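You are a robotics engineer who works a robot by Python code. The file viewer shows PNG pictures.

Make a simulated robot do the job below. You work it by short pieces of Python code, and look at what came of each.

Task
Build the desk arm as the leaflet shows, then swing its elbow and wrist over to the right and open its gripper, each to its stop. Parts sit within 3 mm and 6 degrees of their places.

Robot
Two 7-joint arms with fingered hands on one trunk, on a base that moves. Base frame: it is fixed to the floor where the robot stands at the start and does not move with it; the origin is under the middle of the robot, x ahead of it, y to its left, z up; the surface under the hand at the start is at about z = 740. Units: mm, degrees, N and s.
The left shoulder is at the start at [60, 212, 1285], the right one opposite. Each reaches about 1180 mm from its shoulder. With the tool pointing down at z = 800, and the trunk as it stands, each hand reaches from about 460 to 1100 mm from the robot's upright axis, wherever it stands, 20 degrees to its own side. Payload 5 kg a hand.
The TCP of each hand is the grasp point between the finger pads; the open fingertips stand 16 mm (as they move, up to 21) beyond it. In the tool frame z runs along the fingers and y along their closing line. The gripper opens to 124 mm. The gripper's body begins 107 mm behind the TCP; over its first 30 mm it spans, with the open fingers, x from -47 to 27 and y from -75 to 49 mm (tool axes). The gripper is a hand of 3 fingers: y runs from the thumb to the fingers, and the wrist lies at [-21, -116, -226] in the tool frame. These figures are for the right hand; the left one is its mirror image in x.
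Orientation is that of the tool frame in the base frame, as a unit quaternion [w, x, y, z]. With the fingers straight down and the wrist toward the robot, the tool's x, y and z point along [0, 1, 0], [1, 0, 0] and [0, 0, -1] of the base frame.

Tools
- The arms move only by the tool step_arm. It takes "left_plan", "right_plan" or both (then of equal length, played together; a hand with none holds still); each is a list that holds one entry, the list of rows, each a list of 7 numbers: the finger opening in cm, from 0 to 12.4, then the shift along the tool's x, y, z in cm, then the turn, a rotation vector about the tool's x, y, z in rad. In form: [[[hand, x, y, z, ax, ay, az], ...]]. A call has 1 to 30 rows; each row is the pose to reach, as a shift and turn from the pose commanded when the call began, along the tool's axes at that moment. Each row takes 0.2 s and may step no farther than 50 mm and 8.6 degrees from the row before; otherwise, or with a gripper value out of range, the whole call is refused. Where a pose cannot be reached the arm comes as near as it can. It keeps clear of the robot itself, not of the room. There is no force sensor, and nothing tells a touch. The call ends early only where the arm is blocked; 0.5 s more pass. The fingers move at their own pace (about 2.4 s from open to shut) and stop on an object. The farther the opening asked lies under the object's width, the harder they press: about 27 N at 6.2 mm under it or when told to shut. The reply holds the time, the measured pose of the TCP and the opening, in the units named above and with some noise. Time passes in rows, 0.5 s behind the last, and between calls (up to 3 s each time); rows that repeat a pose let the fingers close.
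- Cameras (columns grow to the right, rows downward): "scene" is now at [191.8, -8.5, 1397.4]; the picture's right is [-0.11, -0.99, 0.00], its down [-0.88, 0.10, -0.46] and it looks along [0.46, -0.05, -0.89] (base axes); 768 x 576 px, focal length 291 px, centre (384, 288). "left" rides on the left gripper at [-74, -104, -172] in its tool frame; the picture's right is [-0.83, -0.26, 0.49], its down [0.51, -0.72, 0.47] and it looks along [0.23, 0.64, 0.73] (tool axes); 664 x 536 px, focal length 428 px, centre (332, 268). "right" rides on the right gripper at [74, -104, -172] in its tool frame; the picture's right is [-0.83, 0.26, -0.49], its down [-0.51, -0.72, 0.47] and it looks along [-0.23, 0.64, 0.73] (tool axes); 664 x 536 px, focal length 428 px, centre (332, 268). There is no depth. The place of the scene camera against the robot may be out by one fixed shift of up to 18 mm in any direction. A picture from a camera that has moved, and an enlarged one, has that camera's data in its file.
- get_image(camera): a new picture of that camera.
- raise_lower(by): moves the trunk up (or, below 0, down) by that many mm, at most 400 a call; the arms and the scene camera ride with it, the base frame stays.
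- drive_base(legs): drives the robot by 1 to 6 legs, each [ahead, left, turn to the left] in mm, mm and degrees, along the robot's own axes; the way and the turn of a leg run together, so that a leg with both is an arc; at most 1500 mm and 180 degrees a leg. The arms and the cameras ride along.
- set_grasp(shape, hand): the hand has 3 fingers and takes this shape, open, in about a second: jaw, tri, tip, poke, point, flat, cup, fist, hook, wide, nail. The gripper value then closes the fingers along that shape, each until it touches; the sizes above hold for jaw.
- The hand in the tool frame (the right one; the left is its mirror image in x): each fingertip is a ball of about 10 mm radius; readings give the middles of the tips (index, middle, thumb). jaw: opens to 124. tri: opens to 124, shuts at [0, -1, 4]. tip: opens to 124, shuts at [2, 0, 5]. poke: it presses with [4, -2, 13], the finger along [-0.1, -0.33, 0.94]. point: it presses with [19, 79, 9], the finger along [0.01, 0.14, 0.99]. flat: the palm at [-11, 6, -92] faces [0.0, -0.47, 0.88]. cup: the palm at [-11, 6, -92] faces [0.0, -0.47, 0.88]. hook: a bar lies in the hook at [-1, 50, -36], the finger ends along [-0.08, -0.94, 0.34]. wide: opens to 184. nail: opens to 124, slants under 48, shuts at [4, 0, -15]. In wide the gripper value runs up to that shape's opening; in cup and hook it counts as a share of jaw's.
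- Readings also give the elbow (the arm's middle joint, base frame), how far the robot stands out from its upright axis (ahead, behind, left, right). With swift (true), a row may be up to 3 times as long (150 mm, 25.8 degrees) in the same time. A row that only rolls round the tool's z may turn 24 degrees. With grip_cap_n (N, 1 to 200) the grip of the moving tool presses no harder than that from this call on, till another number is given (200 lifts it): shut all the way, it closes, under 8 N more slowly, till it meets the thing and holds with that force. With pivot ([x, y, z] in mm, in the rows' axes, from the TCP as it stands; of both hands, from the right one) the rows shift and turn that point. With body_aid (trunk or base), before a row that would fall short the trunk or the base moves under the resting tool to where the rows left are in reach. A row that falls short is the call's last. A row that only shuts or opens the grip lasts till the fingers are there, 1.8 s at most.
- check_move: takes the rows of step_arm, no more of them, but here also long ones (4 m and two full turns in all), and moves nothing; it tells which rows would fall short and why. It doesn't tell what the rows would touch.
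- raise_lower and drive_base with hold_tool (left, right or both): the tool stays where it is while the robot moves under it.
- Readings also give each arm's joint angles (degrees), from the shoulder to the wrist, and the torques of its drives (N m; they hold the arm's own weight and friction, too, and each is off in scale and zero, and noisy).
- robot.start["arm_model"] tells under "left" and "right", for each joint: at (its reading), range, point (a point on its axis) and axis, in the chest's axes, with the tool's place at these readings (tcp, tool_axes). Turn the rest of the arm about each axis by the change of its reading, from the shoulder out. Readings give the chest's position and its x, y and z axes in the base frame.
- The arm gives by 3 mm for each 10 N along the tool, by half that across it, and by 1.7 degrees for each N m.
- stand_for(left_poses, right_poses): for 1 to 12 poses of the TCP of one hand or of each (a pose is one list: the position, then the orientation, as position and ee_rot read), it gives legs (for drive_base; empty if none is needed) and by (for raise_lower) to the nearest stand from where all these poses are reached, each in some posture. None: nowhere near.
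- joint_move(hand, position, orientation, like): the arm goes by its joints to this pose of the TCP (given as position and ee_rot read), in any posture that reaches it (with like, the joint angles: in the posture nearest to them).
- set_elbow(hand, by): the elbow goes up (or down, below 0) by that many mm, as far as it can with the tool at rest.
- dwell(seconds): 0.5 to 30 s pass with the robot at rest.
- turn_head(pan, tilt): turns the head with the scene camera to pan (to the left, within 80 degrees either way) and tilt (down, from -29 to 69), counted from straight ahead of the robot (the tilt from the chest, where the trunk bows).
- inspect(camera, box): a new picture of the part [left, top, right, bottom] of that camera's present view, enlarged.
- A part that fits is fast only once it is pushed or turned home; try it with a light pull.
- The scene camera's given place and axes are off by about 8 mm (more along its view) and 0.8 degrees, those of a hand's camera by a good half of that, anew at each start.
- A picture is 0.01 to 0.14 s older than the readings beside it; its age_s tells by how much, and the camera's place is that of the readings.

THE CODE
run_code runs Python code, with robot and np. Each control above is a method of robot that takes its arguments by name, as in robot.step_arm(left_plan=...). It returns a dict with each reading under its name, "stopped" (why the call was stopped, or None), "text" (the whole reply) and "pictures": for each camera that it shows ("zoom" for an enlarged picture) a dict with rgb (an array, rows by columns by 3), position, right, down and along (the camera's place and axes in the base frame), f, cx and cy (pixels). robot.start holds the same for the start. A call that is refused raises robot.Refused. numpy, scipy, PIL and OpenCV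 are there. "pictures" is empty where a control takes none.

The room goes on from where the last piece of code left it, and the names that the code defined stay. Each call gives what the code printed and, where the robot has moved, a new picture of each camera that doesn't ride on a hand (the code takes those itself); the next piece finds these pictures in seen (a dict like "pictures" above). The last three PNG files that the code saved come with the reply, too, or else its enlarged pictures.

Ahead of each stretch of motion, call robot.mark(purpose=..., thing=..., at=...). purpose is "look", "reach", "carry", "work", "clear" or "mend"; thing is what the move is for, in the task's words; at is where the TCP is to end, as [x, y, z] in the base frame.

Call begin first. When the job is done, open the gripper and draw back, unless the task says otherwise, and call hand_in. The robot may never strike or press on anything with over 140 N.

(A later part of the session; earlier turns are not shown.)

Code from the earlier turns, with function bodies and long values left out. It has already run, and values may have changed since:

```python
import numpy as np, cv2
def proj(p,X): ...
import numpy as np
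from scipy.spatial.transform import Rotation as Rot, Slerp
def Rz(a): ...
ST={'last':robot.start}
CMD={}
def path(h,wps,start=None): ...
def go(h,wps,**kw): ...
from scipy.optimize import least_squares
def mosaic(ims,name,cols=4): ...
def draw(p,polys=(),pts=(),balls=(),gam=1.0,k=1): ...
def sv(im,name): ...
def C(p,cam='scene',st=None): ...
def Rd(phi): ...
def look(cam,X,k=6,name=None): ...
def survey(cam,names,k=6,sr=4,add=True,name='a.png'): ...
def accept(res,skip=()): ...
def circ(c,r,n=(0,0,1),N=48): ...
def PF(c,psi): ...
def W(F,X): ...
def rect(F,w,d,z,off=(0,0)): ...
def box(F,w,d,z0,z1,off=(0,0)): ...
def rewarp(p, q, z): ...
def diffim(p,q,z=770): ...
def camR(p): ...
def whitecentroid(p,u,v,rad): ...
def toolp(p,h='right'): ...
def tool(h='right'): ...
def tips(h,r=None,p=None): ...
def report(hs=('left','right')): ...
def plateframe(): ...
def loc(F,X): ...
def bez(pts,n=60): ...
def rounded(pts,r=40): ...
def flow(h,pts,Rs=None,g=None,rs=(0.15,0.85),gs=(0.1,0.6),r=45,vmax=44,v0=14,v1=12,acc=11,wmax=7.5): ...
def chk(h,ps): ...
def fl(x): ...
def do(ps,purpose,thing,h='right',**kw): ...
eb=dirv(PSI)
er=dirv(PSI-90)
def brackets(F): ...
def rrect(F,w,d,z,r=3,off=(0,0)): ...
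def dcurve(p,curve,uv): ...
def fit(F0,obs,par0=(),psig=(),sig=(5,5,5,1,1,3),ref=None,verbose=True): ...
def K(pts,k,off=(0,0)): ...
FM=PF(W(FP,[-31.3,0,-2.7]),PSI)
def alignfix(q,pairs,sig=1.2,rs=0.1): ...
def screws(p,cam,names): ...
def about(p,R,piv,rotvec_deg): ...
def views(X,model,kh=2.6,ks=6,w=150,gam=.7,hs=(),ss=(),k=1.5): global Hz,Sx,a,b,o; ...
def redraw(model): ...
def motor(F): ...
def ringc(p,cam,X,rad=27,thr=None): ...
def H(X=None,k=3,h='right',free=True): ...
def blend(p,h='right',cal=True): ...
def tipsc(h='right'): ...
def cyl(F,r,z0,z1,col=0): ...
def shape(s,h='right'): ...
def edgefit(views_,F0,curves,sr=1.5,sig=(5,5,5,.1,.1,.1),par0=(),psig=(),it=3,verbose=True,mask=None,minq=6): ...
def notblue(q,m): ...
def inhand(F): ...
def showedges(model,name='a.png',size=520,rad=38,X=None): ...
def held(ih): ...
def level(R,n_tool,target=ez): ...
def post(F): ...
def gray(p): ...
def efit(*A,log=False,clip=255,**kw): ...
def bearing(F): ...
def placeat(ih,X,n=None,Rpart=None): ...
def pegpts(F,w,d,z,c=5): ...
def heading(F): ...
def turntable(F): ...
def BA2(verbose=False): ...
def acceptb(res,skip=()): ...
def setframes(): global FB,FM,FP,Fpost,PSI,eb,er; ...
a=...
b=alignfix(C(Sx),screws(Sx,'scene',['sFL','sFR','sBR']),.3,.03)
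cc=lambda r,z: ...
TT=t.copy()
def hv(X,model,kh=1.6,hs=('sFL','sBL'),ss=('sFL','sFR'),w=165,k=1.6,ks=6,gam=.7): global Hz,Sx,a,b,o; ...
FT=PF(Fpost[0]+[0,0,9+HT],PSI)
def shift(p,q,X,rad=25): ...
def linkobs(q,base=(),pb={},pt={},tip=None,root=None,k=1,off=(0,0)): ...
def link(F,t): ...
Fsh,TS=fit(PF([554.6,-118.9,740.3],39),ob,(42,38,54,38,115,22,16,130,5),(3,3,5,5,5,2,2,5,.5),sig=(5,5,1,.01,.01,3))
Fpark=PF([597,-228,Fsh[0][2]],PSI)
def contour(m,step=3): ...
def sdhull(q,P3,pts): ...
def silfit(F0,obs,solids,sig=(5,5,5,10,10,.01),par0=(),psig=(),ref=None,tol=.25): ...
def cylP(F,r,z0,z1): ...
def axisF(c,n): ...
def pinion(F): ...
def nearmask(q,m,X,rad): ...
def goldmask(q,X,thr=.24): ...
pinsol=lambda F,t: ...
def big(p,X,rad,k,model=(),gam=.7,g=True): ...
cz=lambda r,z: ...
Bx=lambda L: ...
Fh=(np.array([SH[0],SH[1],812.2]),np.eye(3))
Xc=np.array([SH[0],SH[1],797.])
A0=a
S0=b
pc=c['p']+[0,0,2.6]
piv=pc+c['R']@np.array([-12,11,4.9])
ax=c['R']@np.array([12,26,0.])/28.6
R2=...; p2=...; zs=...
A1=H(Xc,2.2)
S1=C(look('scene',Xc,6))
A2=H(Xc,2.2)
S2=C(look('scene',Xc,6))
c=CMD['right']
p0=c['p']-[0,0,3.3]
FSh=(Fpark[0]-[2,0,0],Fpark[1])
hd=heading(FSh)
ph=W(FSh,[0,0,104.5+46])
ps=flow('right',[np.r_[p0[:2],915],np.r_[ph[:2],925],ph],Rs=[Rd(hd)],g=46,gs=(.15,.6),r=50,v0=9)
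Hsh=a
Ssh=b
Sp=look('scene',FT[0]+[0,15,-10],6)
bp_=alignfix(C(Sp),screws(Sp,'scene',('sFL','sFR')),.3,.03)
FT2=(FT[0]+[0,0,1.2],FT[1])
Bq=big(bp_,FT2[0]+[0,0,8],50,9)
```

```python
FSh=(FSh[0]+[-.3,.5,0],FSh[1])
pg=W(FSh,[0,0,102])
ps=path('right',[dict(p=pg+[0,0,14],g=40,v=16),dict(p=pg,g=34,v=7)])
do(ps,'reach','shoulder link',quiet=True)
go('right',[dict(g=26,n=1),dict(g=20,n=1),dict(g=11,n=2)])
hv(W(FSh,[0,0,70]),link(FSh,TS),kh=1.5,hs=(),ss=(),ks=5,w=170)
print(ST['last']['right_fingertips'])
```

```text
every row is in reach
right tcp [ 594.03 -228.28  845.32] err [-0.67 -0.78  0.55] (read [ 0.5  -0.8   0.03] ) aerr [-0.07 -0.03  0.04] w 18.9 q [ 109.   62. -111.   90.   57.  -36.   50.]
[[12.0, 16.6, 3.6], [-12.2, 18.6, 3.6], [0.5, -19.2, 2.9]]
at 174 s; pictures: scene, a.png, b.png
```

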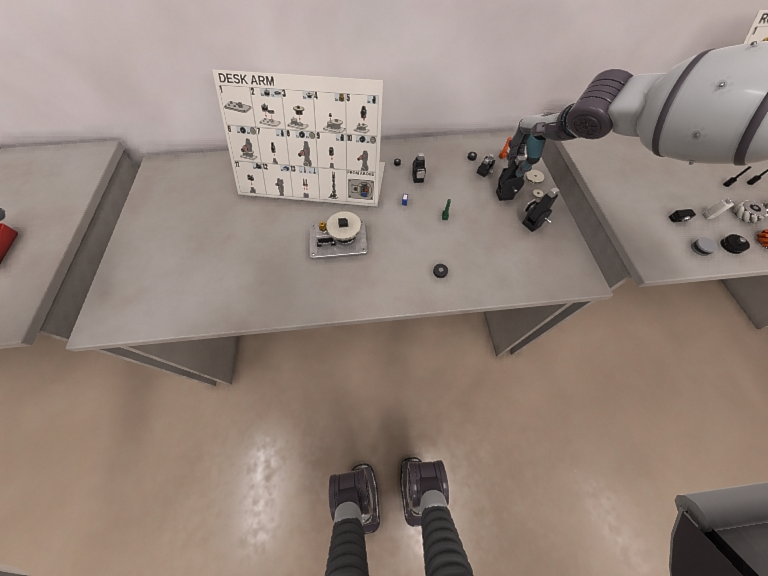

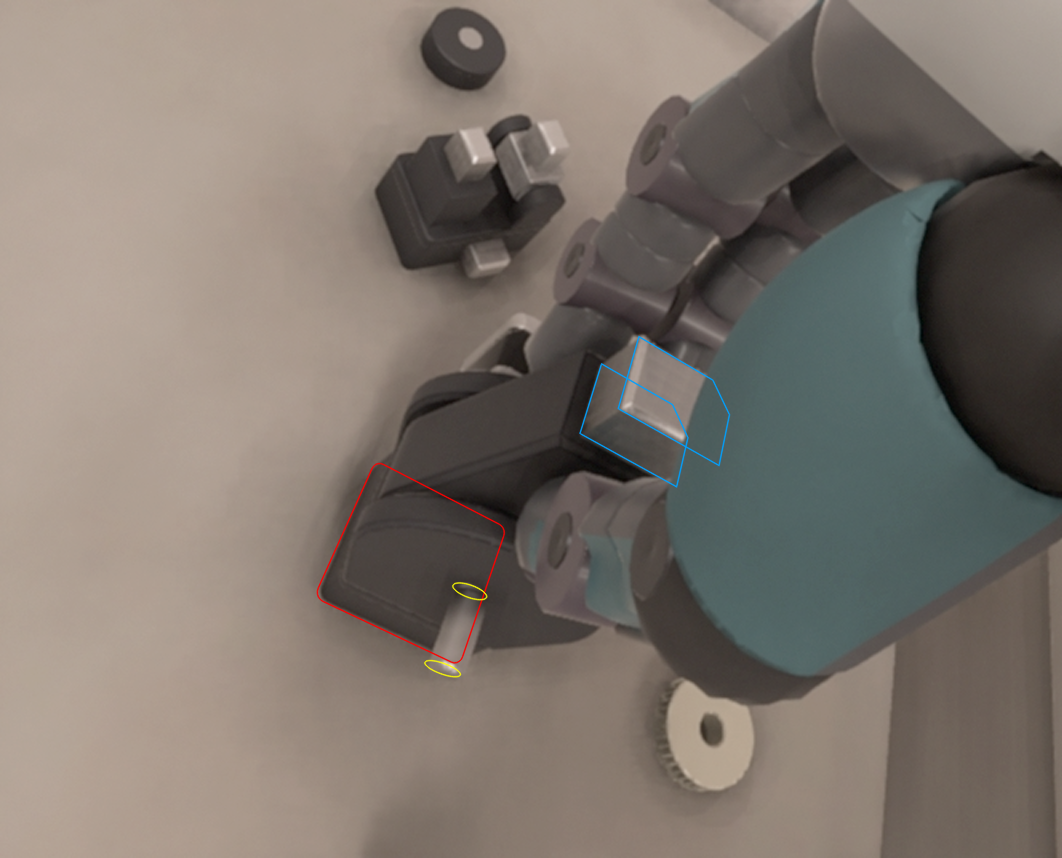

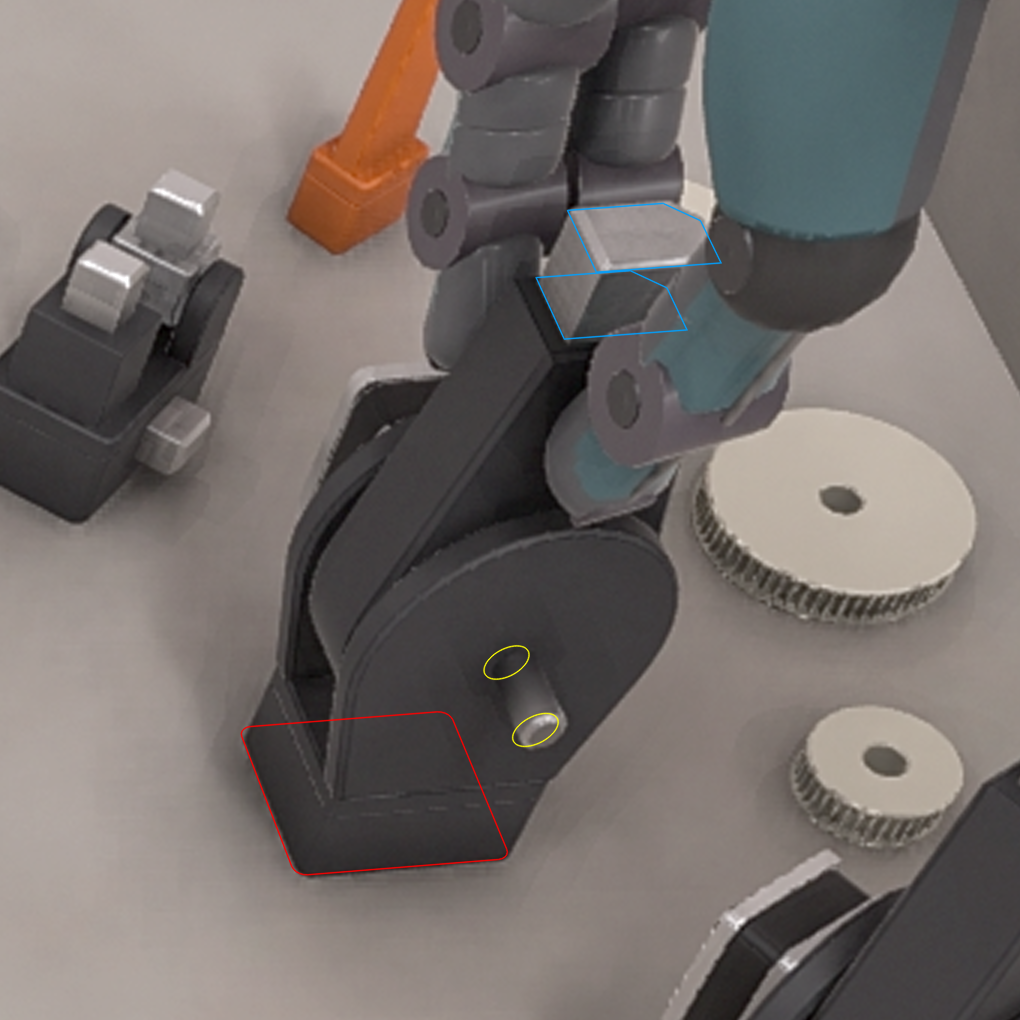

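```python
ih=inhand(FSh); print(ih[0])
p1,R1=placeat(ih,FT2[0]+[0,0,15.3+2.5+5],Rpart=FT2[1]); print(p1)
c=CMD['right']
ps=flow('right',[np.r_[c['p'][:2],955],np.r_[p1[:2],955],p1],Rs=[R1],r=45,v0=8,v1=8,vmax=42,acc=9)
do(ps,'carry','shoulder link')
Fh=held(ih)
hv(W(Fh,[0,0,25]),link(Fh,TS)+turntable(FT2)[:1],kh=1.5,hs=('sFL','sBL'),ss=('sFL','sFR'),ks=5,w=170)
print(ST['last']['right_fingertips'])
```

```text
[  0.   0. 102.]
[379.82 212.72 927.27]
every row is in reach
right tcp [380.37 216.07 925.79] err [ 0.55  3.35 -1.48] (read [ 0.88  1.68 -2.17] ) aerr [-0.14  0.12  0.13] w 18.6 q [ 112.   27. -106.  111.   45.  -76.   96.]
cam shift [ 0.31  0.1  -0.3   0.01 -0.02 -0.03] res [-0.   -0.03  0.    0.03]
cam shift [ 0.04 -0.12 -0.01 -0.01 -0.   -0.01] res [ 0.02 -0.01  0.01 -0.  ]
[[11.7, 17.6, 3.6], [-12.2, 18.6, 3.6], [0.1, -17.7, 2.6]]
at 178 s; pictures: scene, a.png, b.png
```

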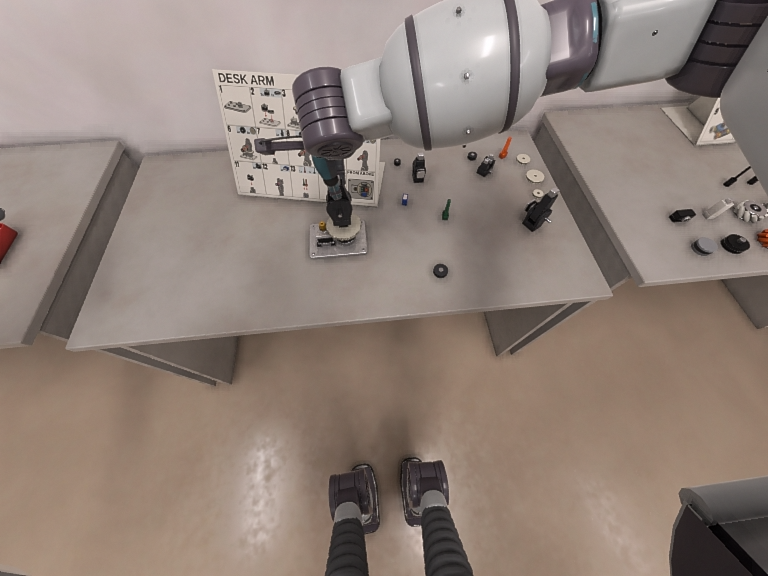

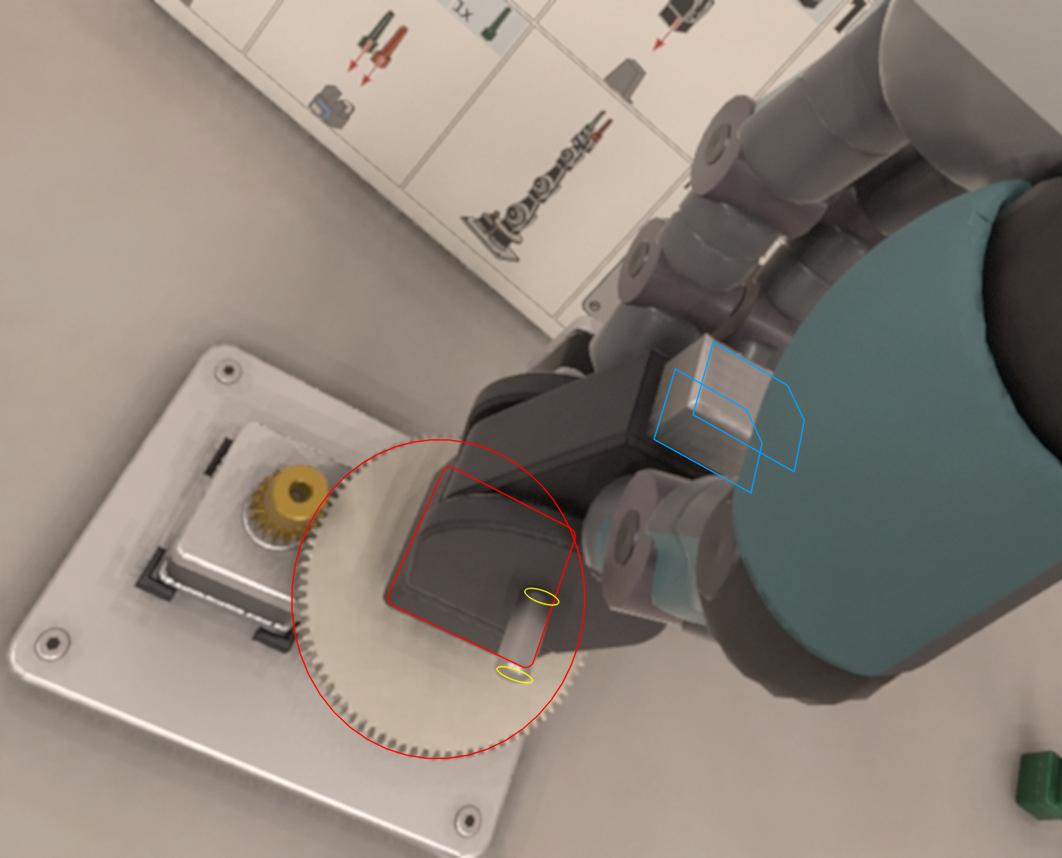

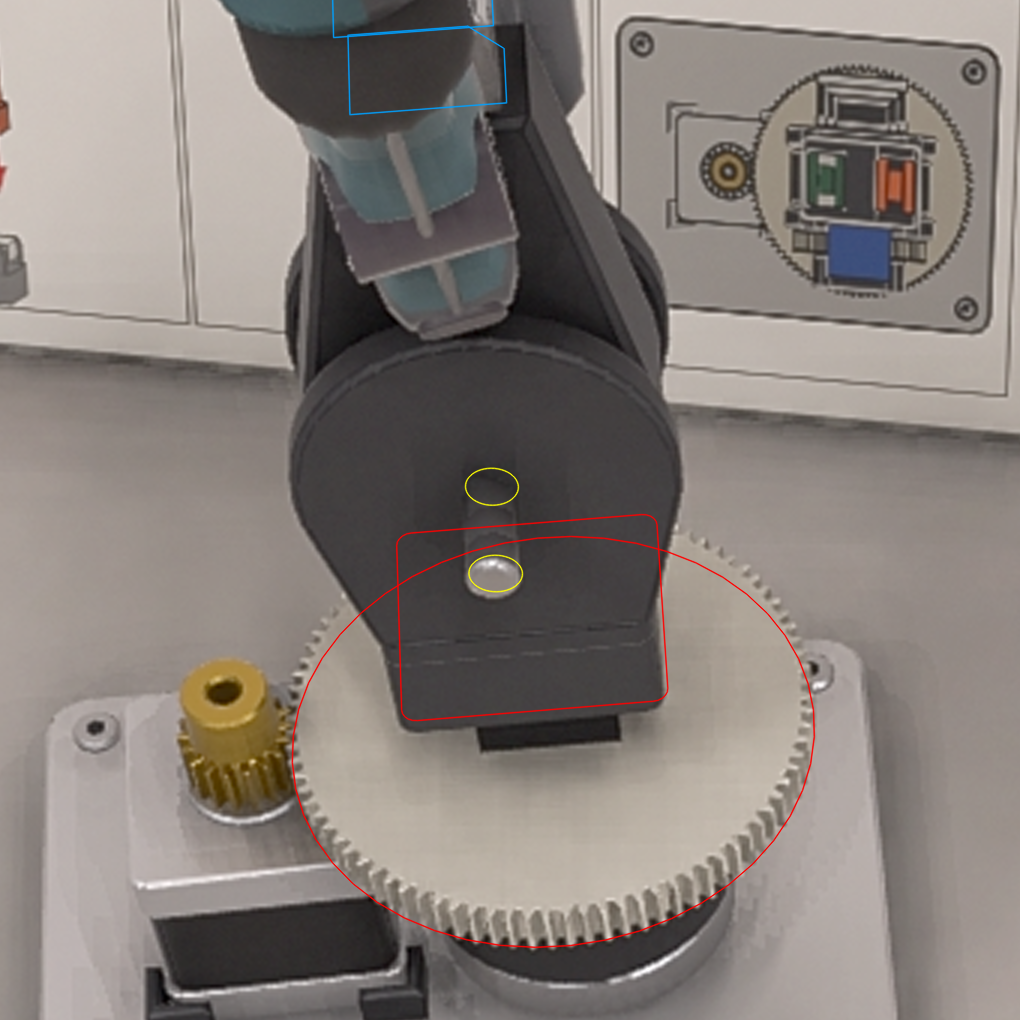

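```python
A=big(a,W(Fh,[0,-12,20]),125,4); B=big(b,W(Fh,[0,-20,22]),83,6)
sv(draw(A,[],gam=.45),'a.png'); sv(draw(B,[],gam=.45),'b.png')
B0=big(Ssh,W(FSh,[0,-12,22]),83,6); sv(draw(B0,[],gam=.45),'c.png')
```

```text
at 178 s; pictures: a.png, b.png, c.png
```

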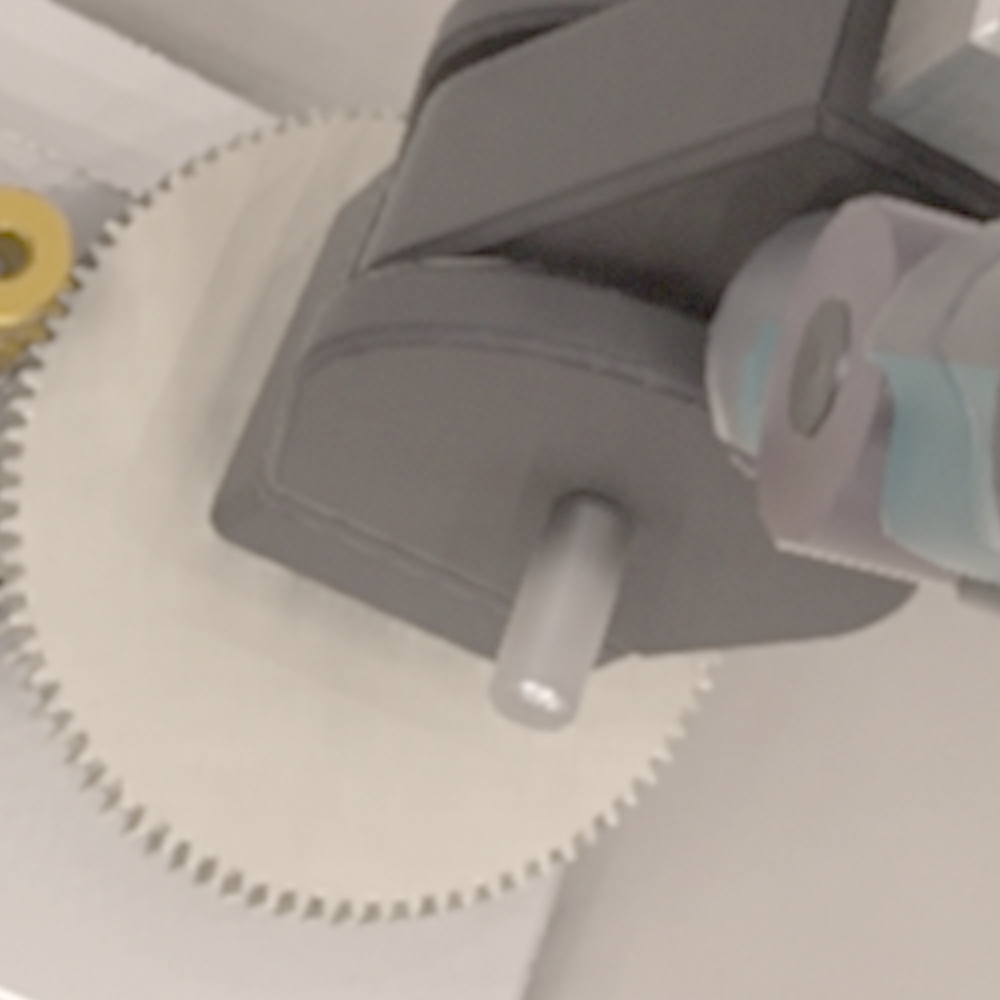

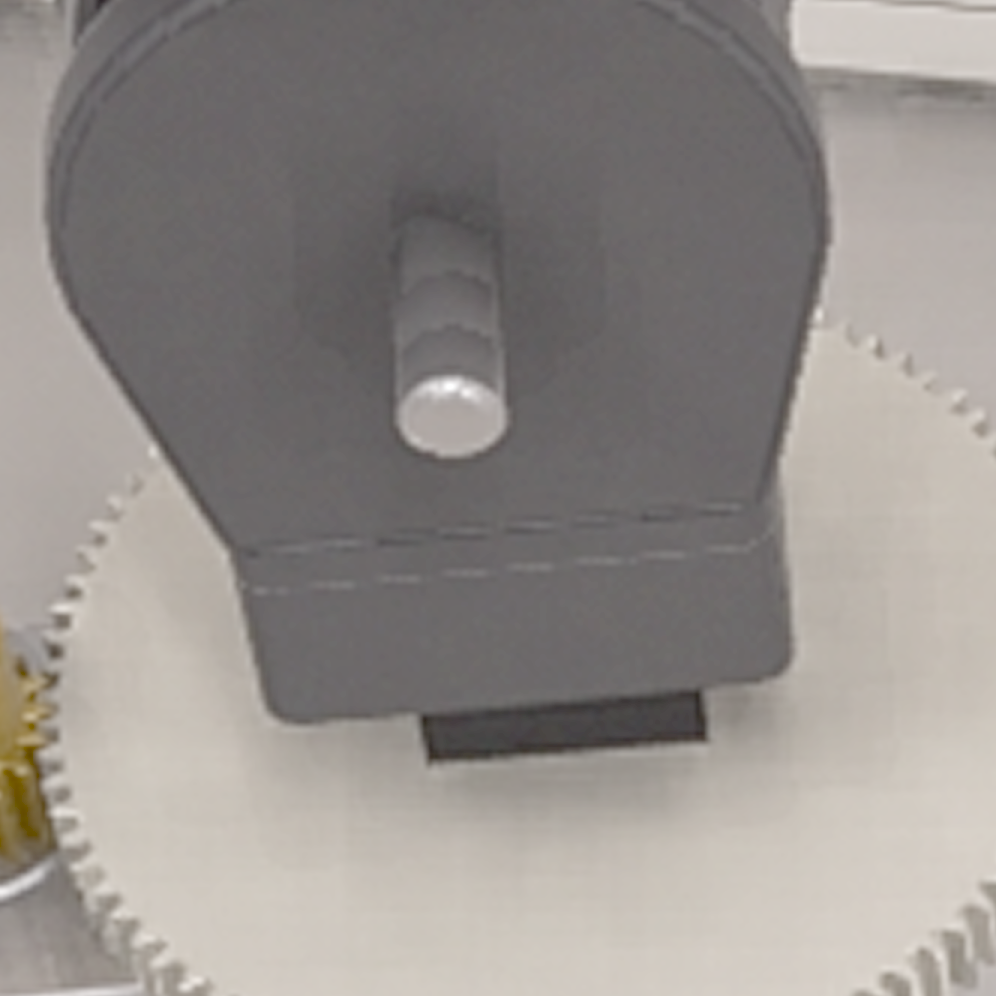

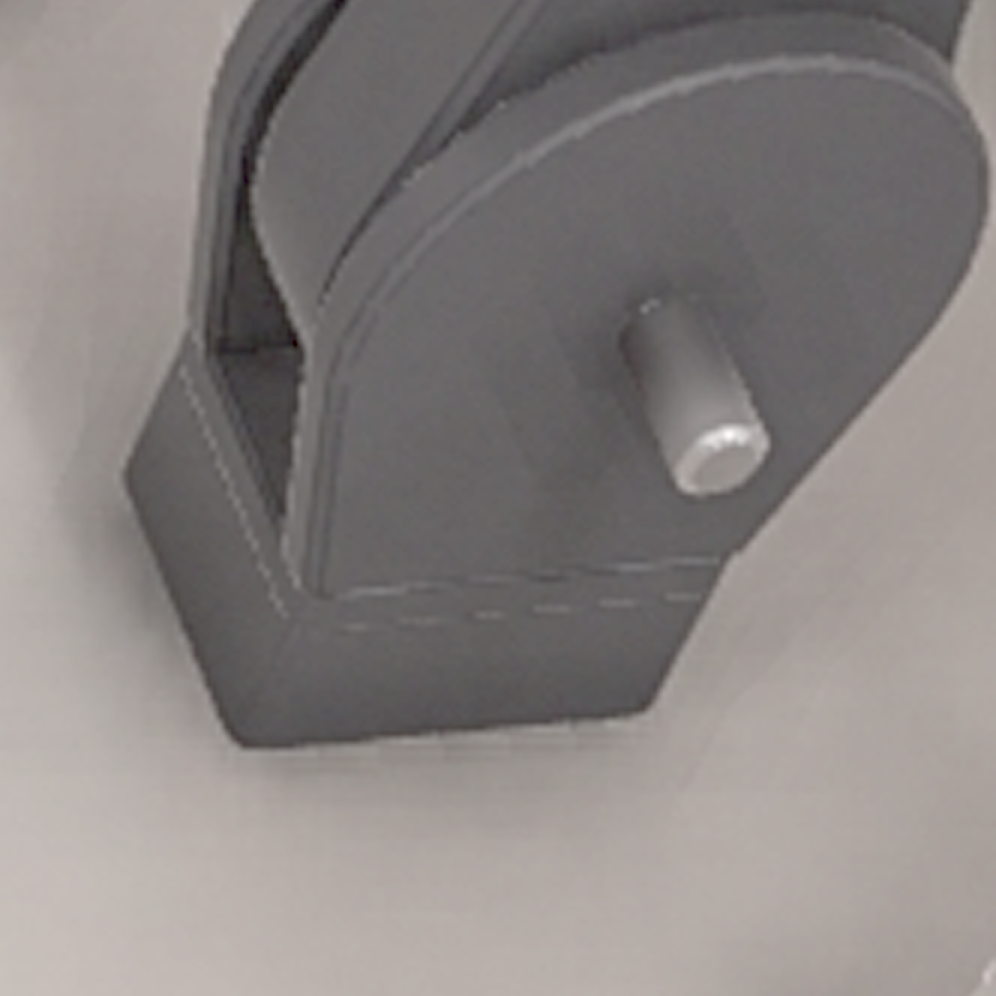

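```python
A0=big(Hsh,W(FSh,[0,-12,25]),125,4); sv(draw(A0,[],gam=.45),'a.png')
At=big(a,W(Fh,[0,0,120]),80,4); A0t=big(Hsh,W(FSh,[0,0,120]),80,4); B0t=big(Ssh,W(FSh,[0,0,120]),53.4,6)
mosaic([draw(q,[],gam=.55) for q in (At,A0t)],'b.png'); sv(draw(B0t,[],gam=.55),'c.png')
```

```text
at 178 s; pictures: a.png, b.png, c.png
```

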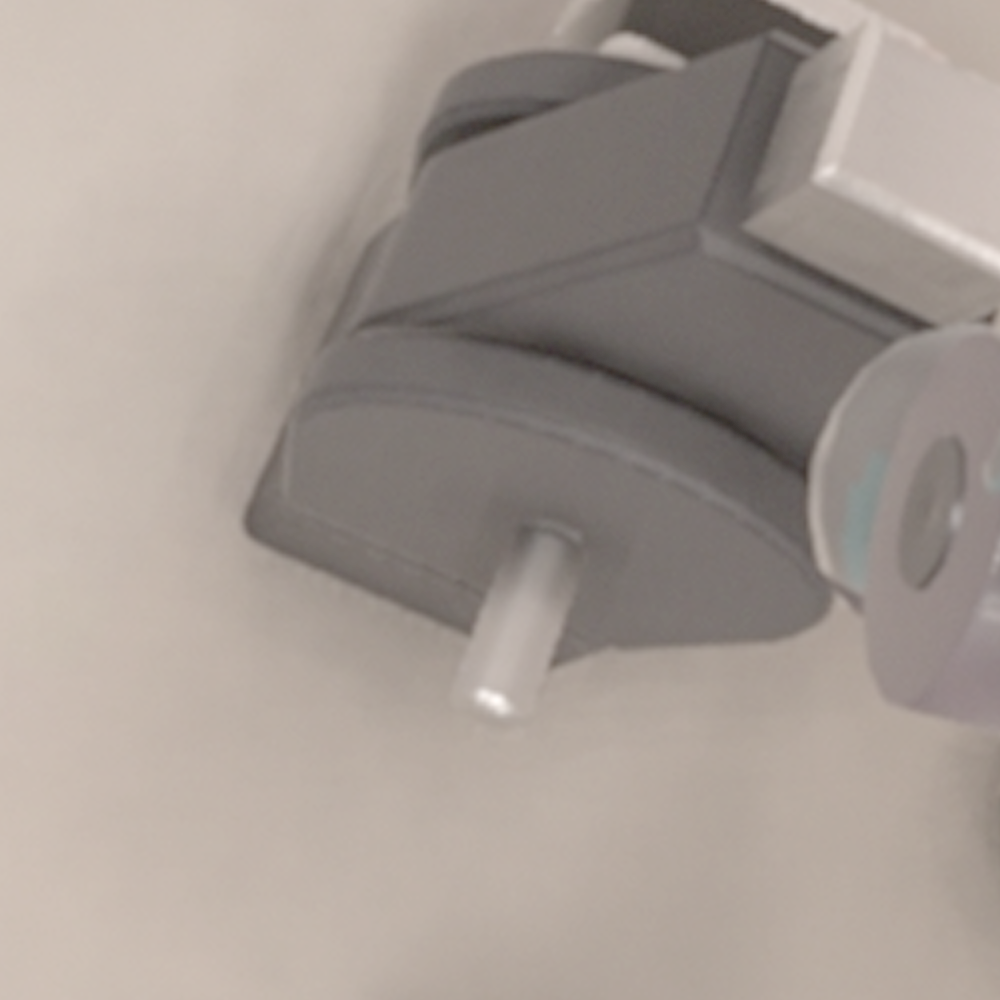

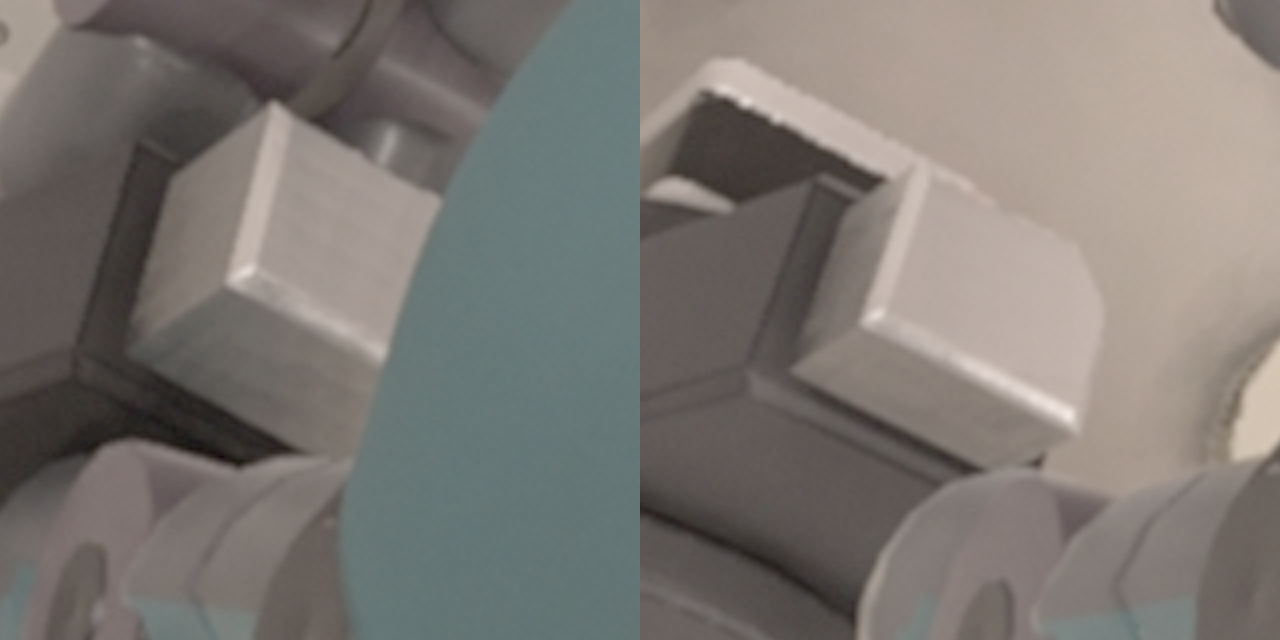

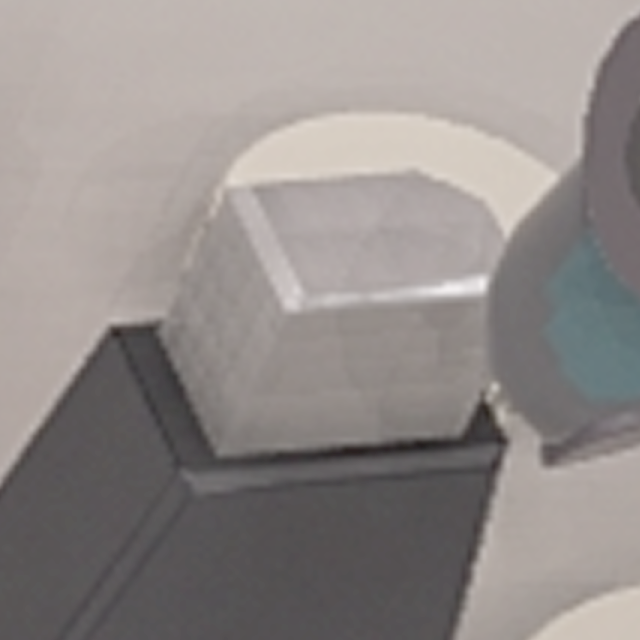

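```python
def mfit(Fs0,sigs,obs,par0,psig,cams={},verbose=True):
    """several poses, shared shape; obs: (pose index, picture, f(F,par), uvs, camkey); cams: key->position sigma"""
    n=len(Fs0); keys=list(cams); m=len(par0)
    def mk(x): return [(F0[0]+F0[1]@x[6*i:6*i+3],F0[1]@Rot.from_rotvec(np.radians(x[6*i+3:6*i+6])).as_matrix()) for i,F0 in enumerate(Fs0)]
    def res(x):
        Fs=mk(x); par=x[6*n:6*n+m]; r=[]
        for i,p,f,uvs,key in obs:
            c=np.array(f(Fs[i],par))
            if key in cams: j=6*n+m+3*keys.index(key); c=c-x[j:j+3]
            s=p['f']/np.linalg.norm(Fs[i][0]-p['position'])*0.25
            for uv in uvs:
                uv=np.array(uv,float); r+= list((proj(p,c)-uv)/s) if c.ndim==1 else [dcurve(p,c,uv)/s]
        return np.r_[r,x[:6*n]/np.ravel(sigs),(par-np.array(par0))/np.array(psig),x[6*n+m:]/np.repeat([cams[k] for k in keys],3)]
    x0=np.r_[np.zeros(6*n),par0,np.zeros(3*len(keys))]
    s=least_squares(res,x0,loss='soft_l1'); Fs=mk(s.x); sd=np.sqrt(np.diag(np.linalg.inv(s.jac.T@s.jac)))
    if verbose:
        for i,F in enumerate(Fs): print('pose',i,F[0],'head',round(heading(F),2),'axis',F[1][:,2]*57.3,'sd',sd[6*i:6*i+6])
        print('par',s.x[6*n:6*n+m],'sd',sd[6*n:6*n+m]); print('cams',dict(zip(keys,s.x[6*n+m:].reshape(-1,3)))); print('res',s.fun[:len(s.fun)-len(s.x)]*.25)
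    return Fs,s.x[6*n:6*n+m]
tag=lambda i,key,ob:[(i,q,f,uv,key) for q,f,uv in ob]
X6=lambda d:{k:(u-640,v) for k,(u,v) in d.items()}
ob0=tag(0,'h0',linkobs(A0,base=[(378,238),(280,445),(255,495),(245,520),(270,548),(370,594),(465,637)],tip=(488,706))+linkobs(A0t,pb=X6({0:(790,370),1:(985,468),4:(846,210)}),pt=X6({0:(863,320),1:(1076,432),4:(920,160),2:(1104,305),3:(1078,245)})))
ob0+=tag(0,'s0',linkobs(B0,base=[(125,482),(140,520),(180,612),(220,705),(238,745),(280,747),(450,732),(620,717),(650,708)],tip=(722,460))+linkobs(B0t,pb={0:(218,458),1:(460,438),4:(160,326)},pt={0:(286,310),4:(226,188),3:(415,171)}))
ob1=tag(1,'h1',linkobs(A,base=[(335,222),(300,305),(260,398),(222,485),(212,520),(222,538),(260,556),(350,597),(440,637),(488,659)],tip=(533,704))+linkobs(At,pb={0:(127,354),4:(170,175)},pt={0:(228,282),4:(272,102)}))
ob1+=tag(1,'s1',linkobs(B,base=[(300,724),(400,716),(710,690),(770,682),(272,712),(790,668),(793,645)],tip=(453,417)))
F00=(FSh[0]-[0,0,2.3],FSh[1]); F10=(Fh[0]-[0,0,3.5],Fh[1]); T0=TS+[0,0,2.3,0,2.3,0,0,2.3,0]
(F0n,F1n),TSn=mfit([F00,F10],[(3,3,.7,.05,.05,2),(3,3,3,2,2,2)],ob0+ob1,T0,[3]*9,cams=dict(h0=1,s0=.7,h1=.4,s1=.15))
print('rel',loc(FT2,F1n[0]),np.degrees(Rot.from_matrix(FT2[1].T@F1n[1]).as_rotvec()))
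pg,_=fit(FT2,[(B,lambda F,p:pegpts(F,TT[0],TT[1],0,5)[0],[(428,765)]),(B,lambda F,p:pegpts(F,TT[0],TT[1],0,5)[1],[(708,741)])],sig=(2,2,.01,.01,.01,2),ref=FT2)
md=link(F1n,TSn)+turntable(FT2)
mosaic([cv2.resize(draw(q,md,gam=.5),(790,790),interpolation=cv2.INTER_AREA) for q in (A,B)],'a.png')
```

```text
pose 0 [ 595.74 -228.32  740.47] head 13.45 axis [ 0.02  0.03 57.3 ] sd [0.88 0.83 0.63 0.06 0.05 0.22]
pose 1 [379.98 213.77 821.58] head 13.62 axis [ 1.15  0.22 57.29] sd [0.2  0.56 0.66 0.17 0.12 0.23]
par [ 42.98  39.97  53.32  38.24 114.8   21.33  16.21 130.72   4.25] sd [0.22 0.51 0.35 0.26 0.31 0.19 0.15 0.31 0.18]
cams {'h0': array([ 0.09, -0.99,  1.9 ]), 's0': array([-0.11,  0.47, -0.51]), 'h1': array([-0.14,  0.1 , -0.05]), 's1': array([ 0.02, -0.02,  0.01])}
res [-0.25 -0.22  0.03 -0.03 -0.09  0.14  0.27 -0.03  0.1   0.1  -0.09  1.01  0.26  0.25  0.15 -0.18  0.41 -0.59 -0.33 -0.24 -0.08  0.27  0.21  0.08 -0.12  0.21
  0.24 -0.05 -0.31  0.06 -0.17 -0.11 -0.06  0.1  -0.07 -0.21  0.04 -0.12 -0.76 -0.11 -0.16  0.66  0.22  0.26  0.04 -0.16  0.1  -0.03  0.02 -0.03  0.01  0.11
 -0.04 -0.03 -0.02  0.03 -0.04 -0.   -0.09 -0.03 -0.42 -0.21  0.35  0.25 -0.11  0.04  0.19 -0.08 -0.15 -0.05  0.22  0.08 -0.01  0.02  0.08  0.24  0.01]
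rel [-0.99  0.39 19.11] [-1.17  0.05  0.94]
pos [379.76 212.6  802.47] loc [ 0.1  -0.08  0.  ] rot [-0.   0.   0.3] par [] sd [0.44 0.22 0.01 0.01 0.01 0.96]
res mm [ 0.38 -0.02 -0.39  0.03]
at 178 s; pictures: a.png
```

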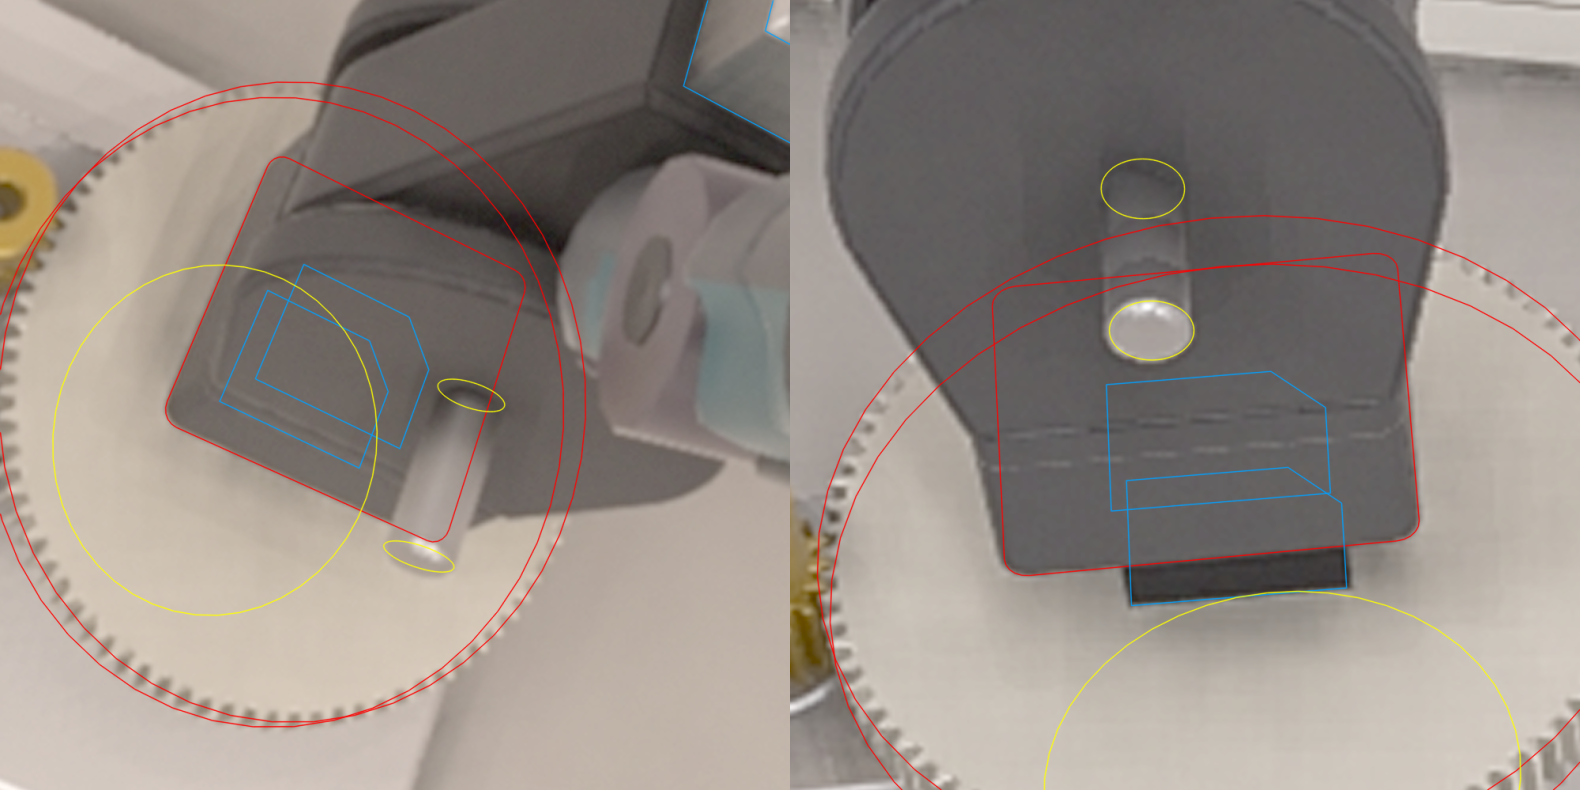

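```python
TS=TSn; ih=inhand(F1n)
FT2=(FT2[0],FT2[1]@Rz(.2))
pa,Ra=placeat(ih,FT2[0]+[0,0,17],Rpart=FT2[1]); print(pa)
ps=path('right',[dict(p=pa,R=Ra,n=2),dict(p=pa-[0,0,15],v=3)])
do(ps,'carry','shoulder link')
Fh=held(ih)
hv(W(Fh,[0,0,25]),link(Fh,TS)+turntable(FT2)[:1],kh=1.5,hs=('sFL','sBL'),ss=('sFL','sFR'),ks=5,w=170)
print(ST['last']['right_fingertips'])
```

```text
[377.52 211.3  925.13]
every row is in reach
right tcp [377.49 211.43 910.58] err [-0.02  0.13  0.45] (read [-0.32  1.3  -0.63] ) aerr [-0.15 -0.25 -0.06] w 18.6 q [ 110.   26. -106.  112.   42.  -77.   98.]
cam shift [-0.26 -0.06  0.93  0.01 -0.02 -0.1 ] res [-0.06  0.02  0.07 -0.03]
cam shift [ 0.03 -0.03  0.01 -0.   -0.   -0.  ] res [ 0.01  0.03  0.   -0.03]
[[11.7, 17.6, 3.6], [-12.2, 18.6, 3.6], [0.1, -17.7, 2.6]]
at 180 s; pictures: scene, a.png, b.png
```

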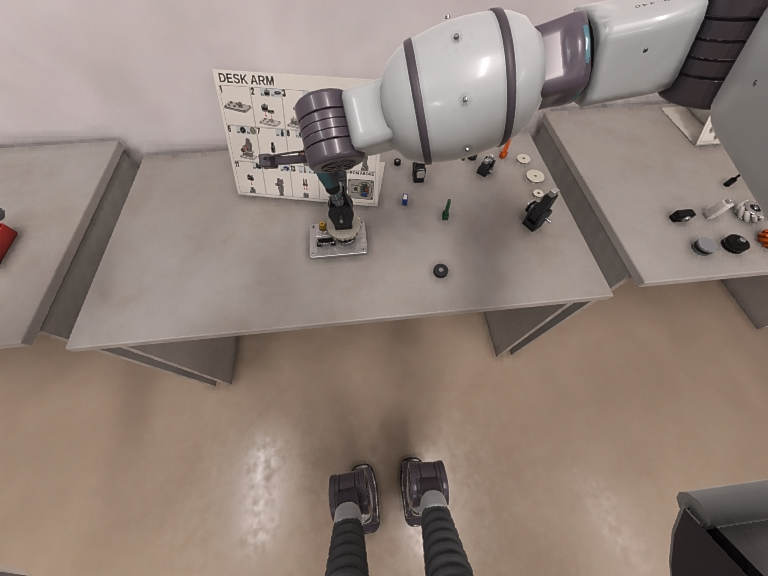

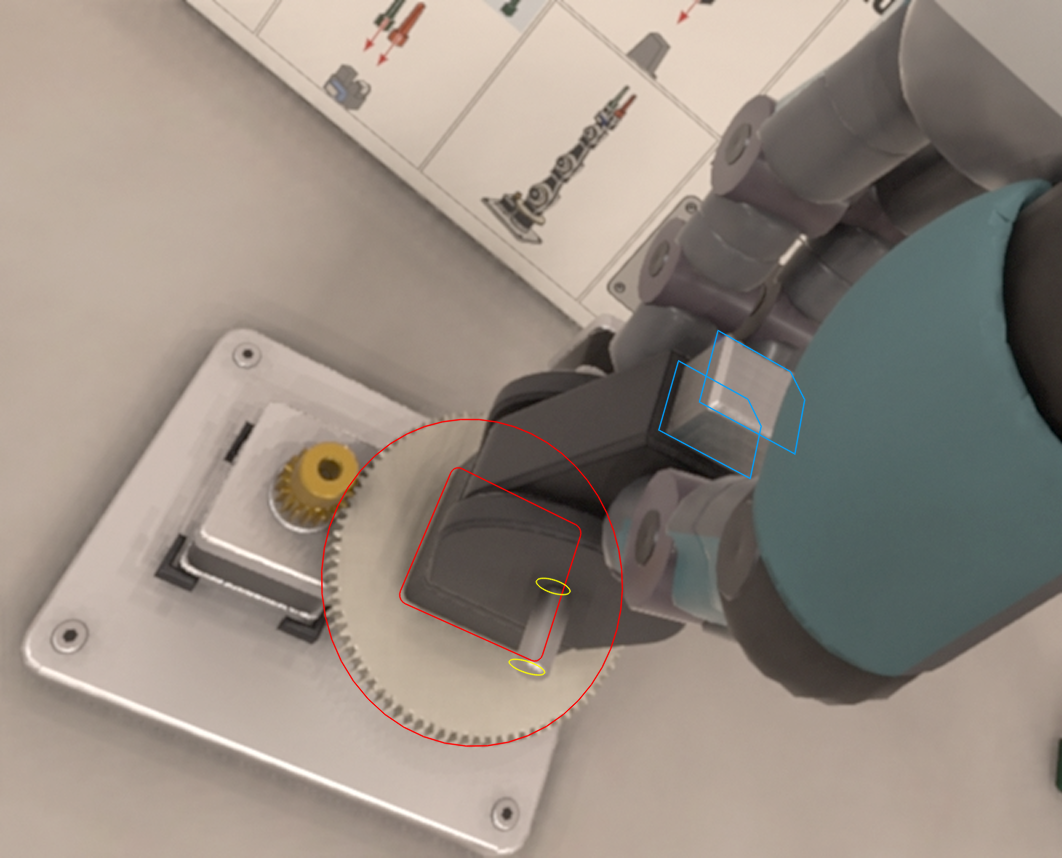

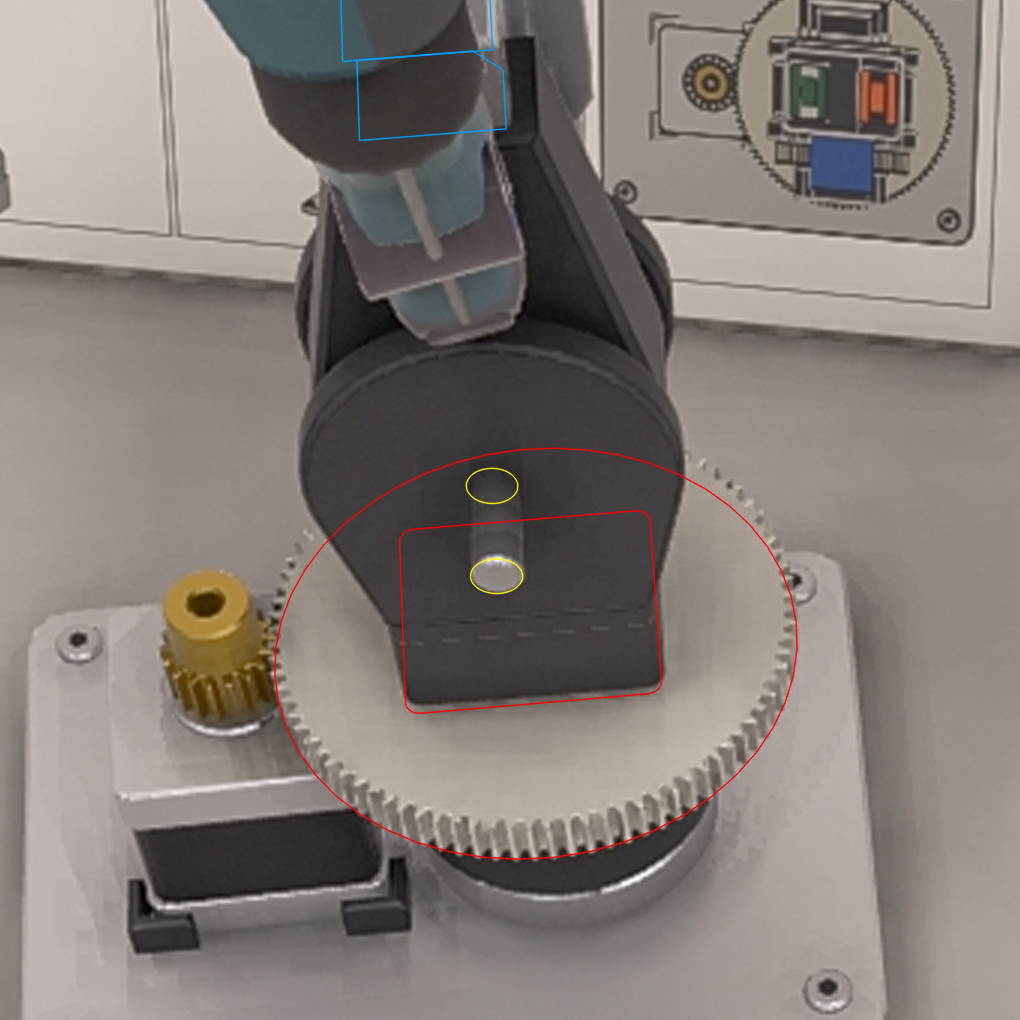

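```python
Sa=b; c=CMD['right']; p0=c['p'].copy()
do(path('right',[dict(p=p0-[0,0,14],v=3.5)]),'work','shoulder link')
Fend=(FT2[0].copy(),FT2[1])
hv(W(Fh,[0,0,25]),link(Fend,TS)+turntable(FT2)[:1],kh=1.5,hs=('sFL','sBL'),ss=('sFL','sFR'),ks=5,w=170)
Sb=b; Xtip=W(Fend,[0,-TS[3],TS[2]])
print(ST['last']['right_fingertips'],shift(Sa,Sb,Xtip,18))
```

```text
every row is in reach
right tcp [377.98 213.39 906.33] err [ 0.46  2.09 10.2 ] (read [0.88 1.3  9.87] ) aerr [ 0.19 -0.32 -0.09] w 18.6 q [ 110.   26. -107.  111.   41.  -76.   98.]
cam shift [-0.17  0.54  6.57  0.1  -0.06 -0.04] res [-0.05  0.04  0.06 -0.06]
cam shift [ 0.02 -0.05 -0.   -0.01 -0.   -0.  ] res [ 0.01  0.04 -0.   -0.04]
[[11.0, 17.6, 4.8], [-13.2, 18.0, 4.0], [0.1, -17.7, 2.6]] (np.float64(0.0), np.float64(2.0), 0.99)
at 181 s; pictures: scene, a.png, b.png
```

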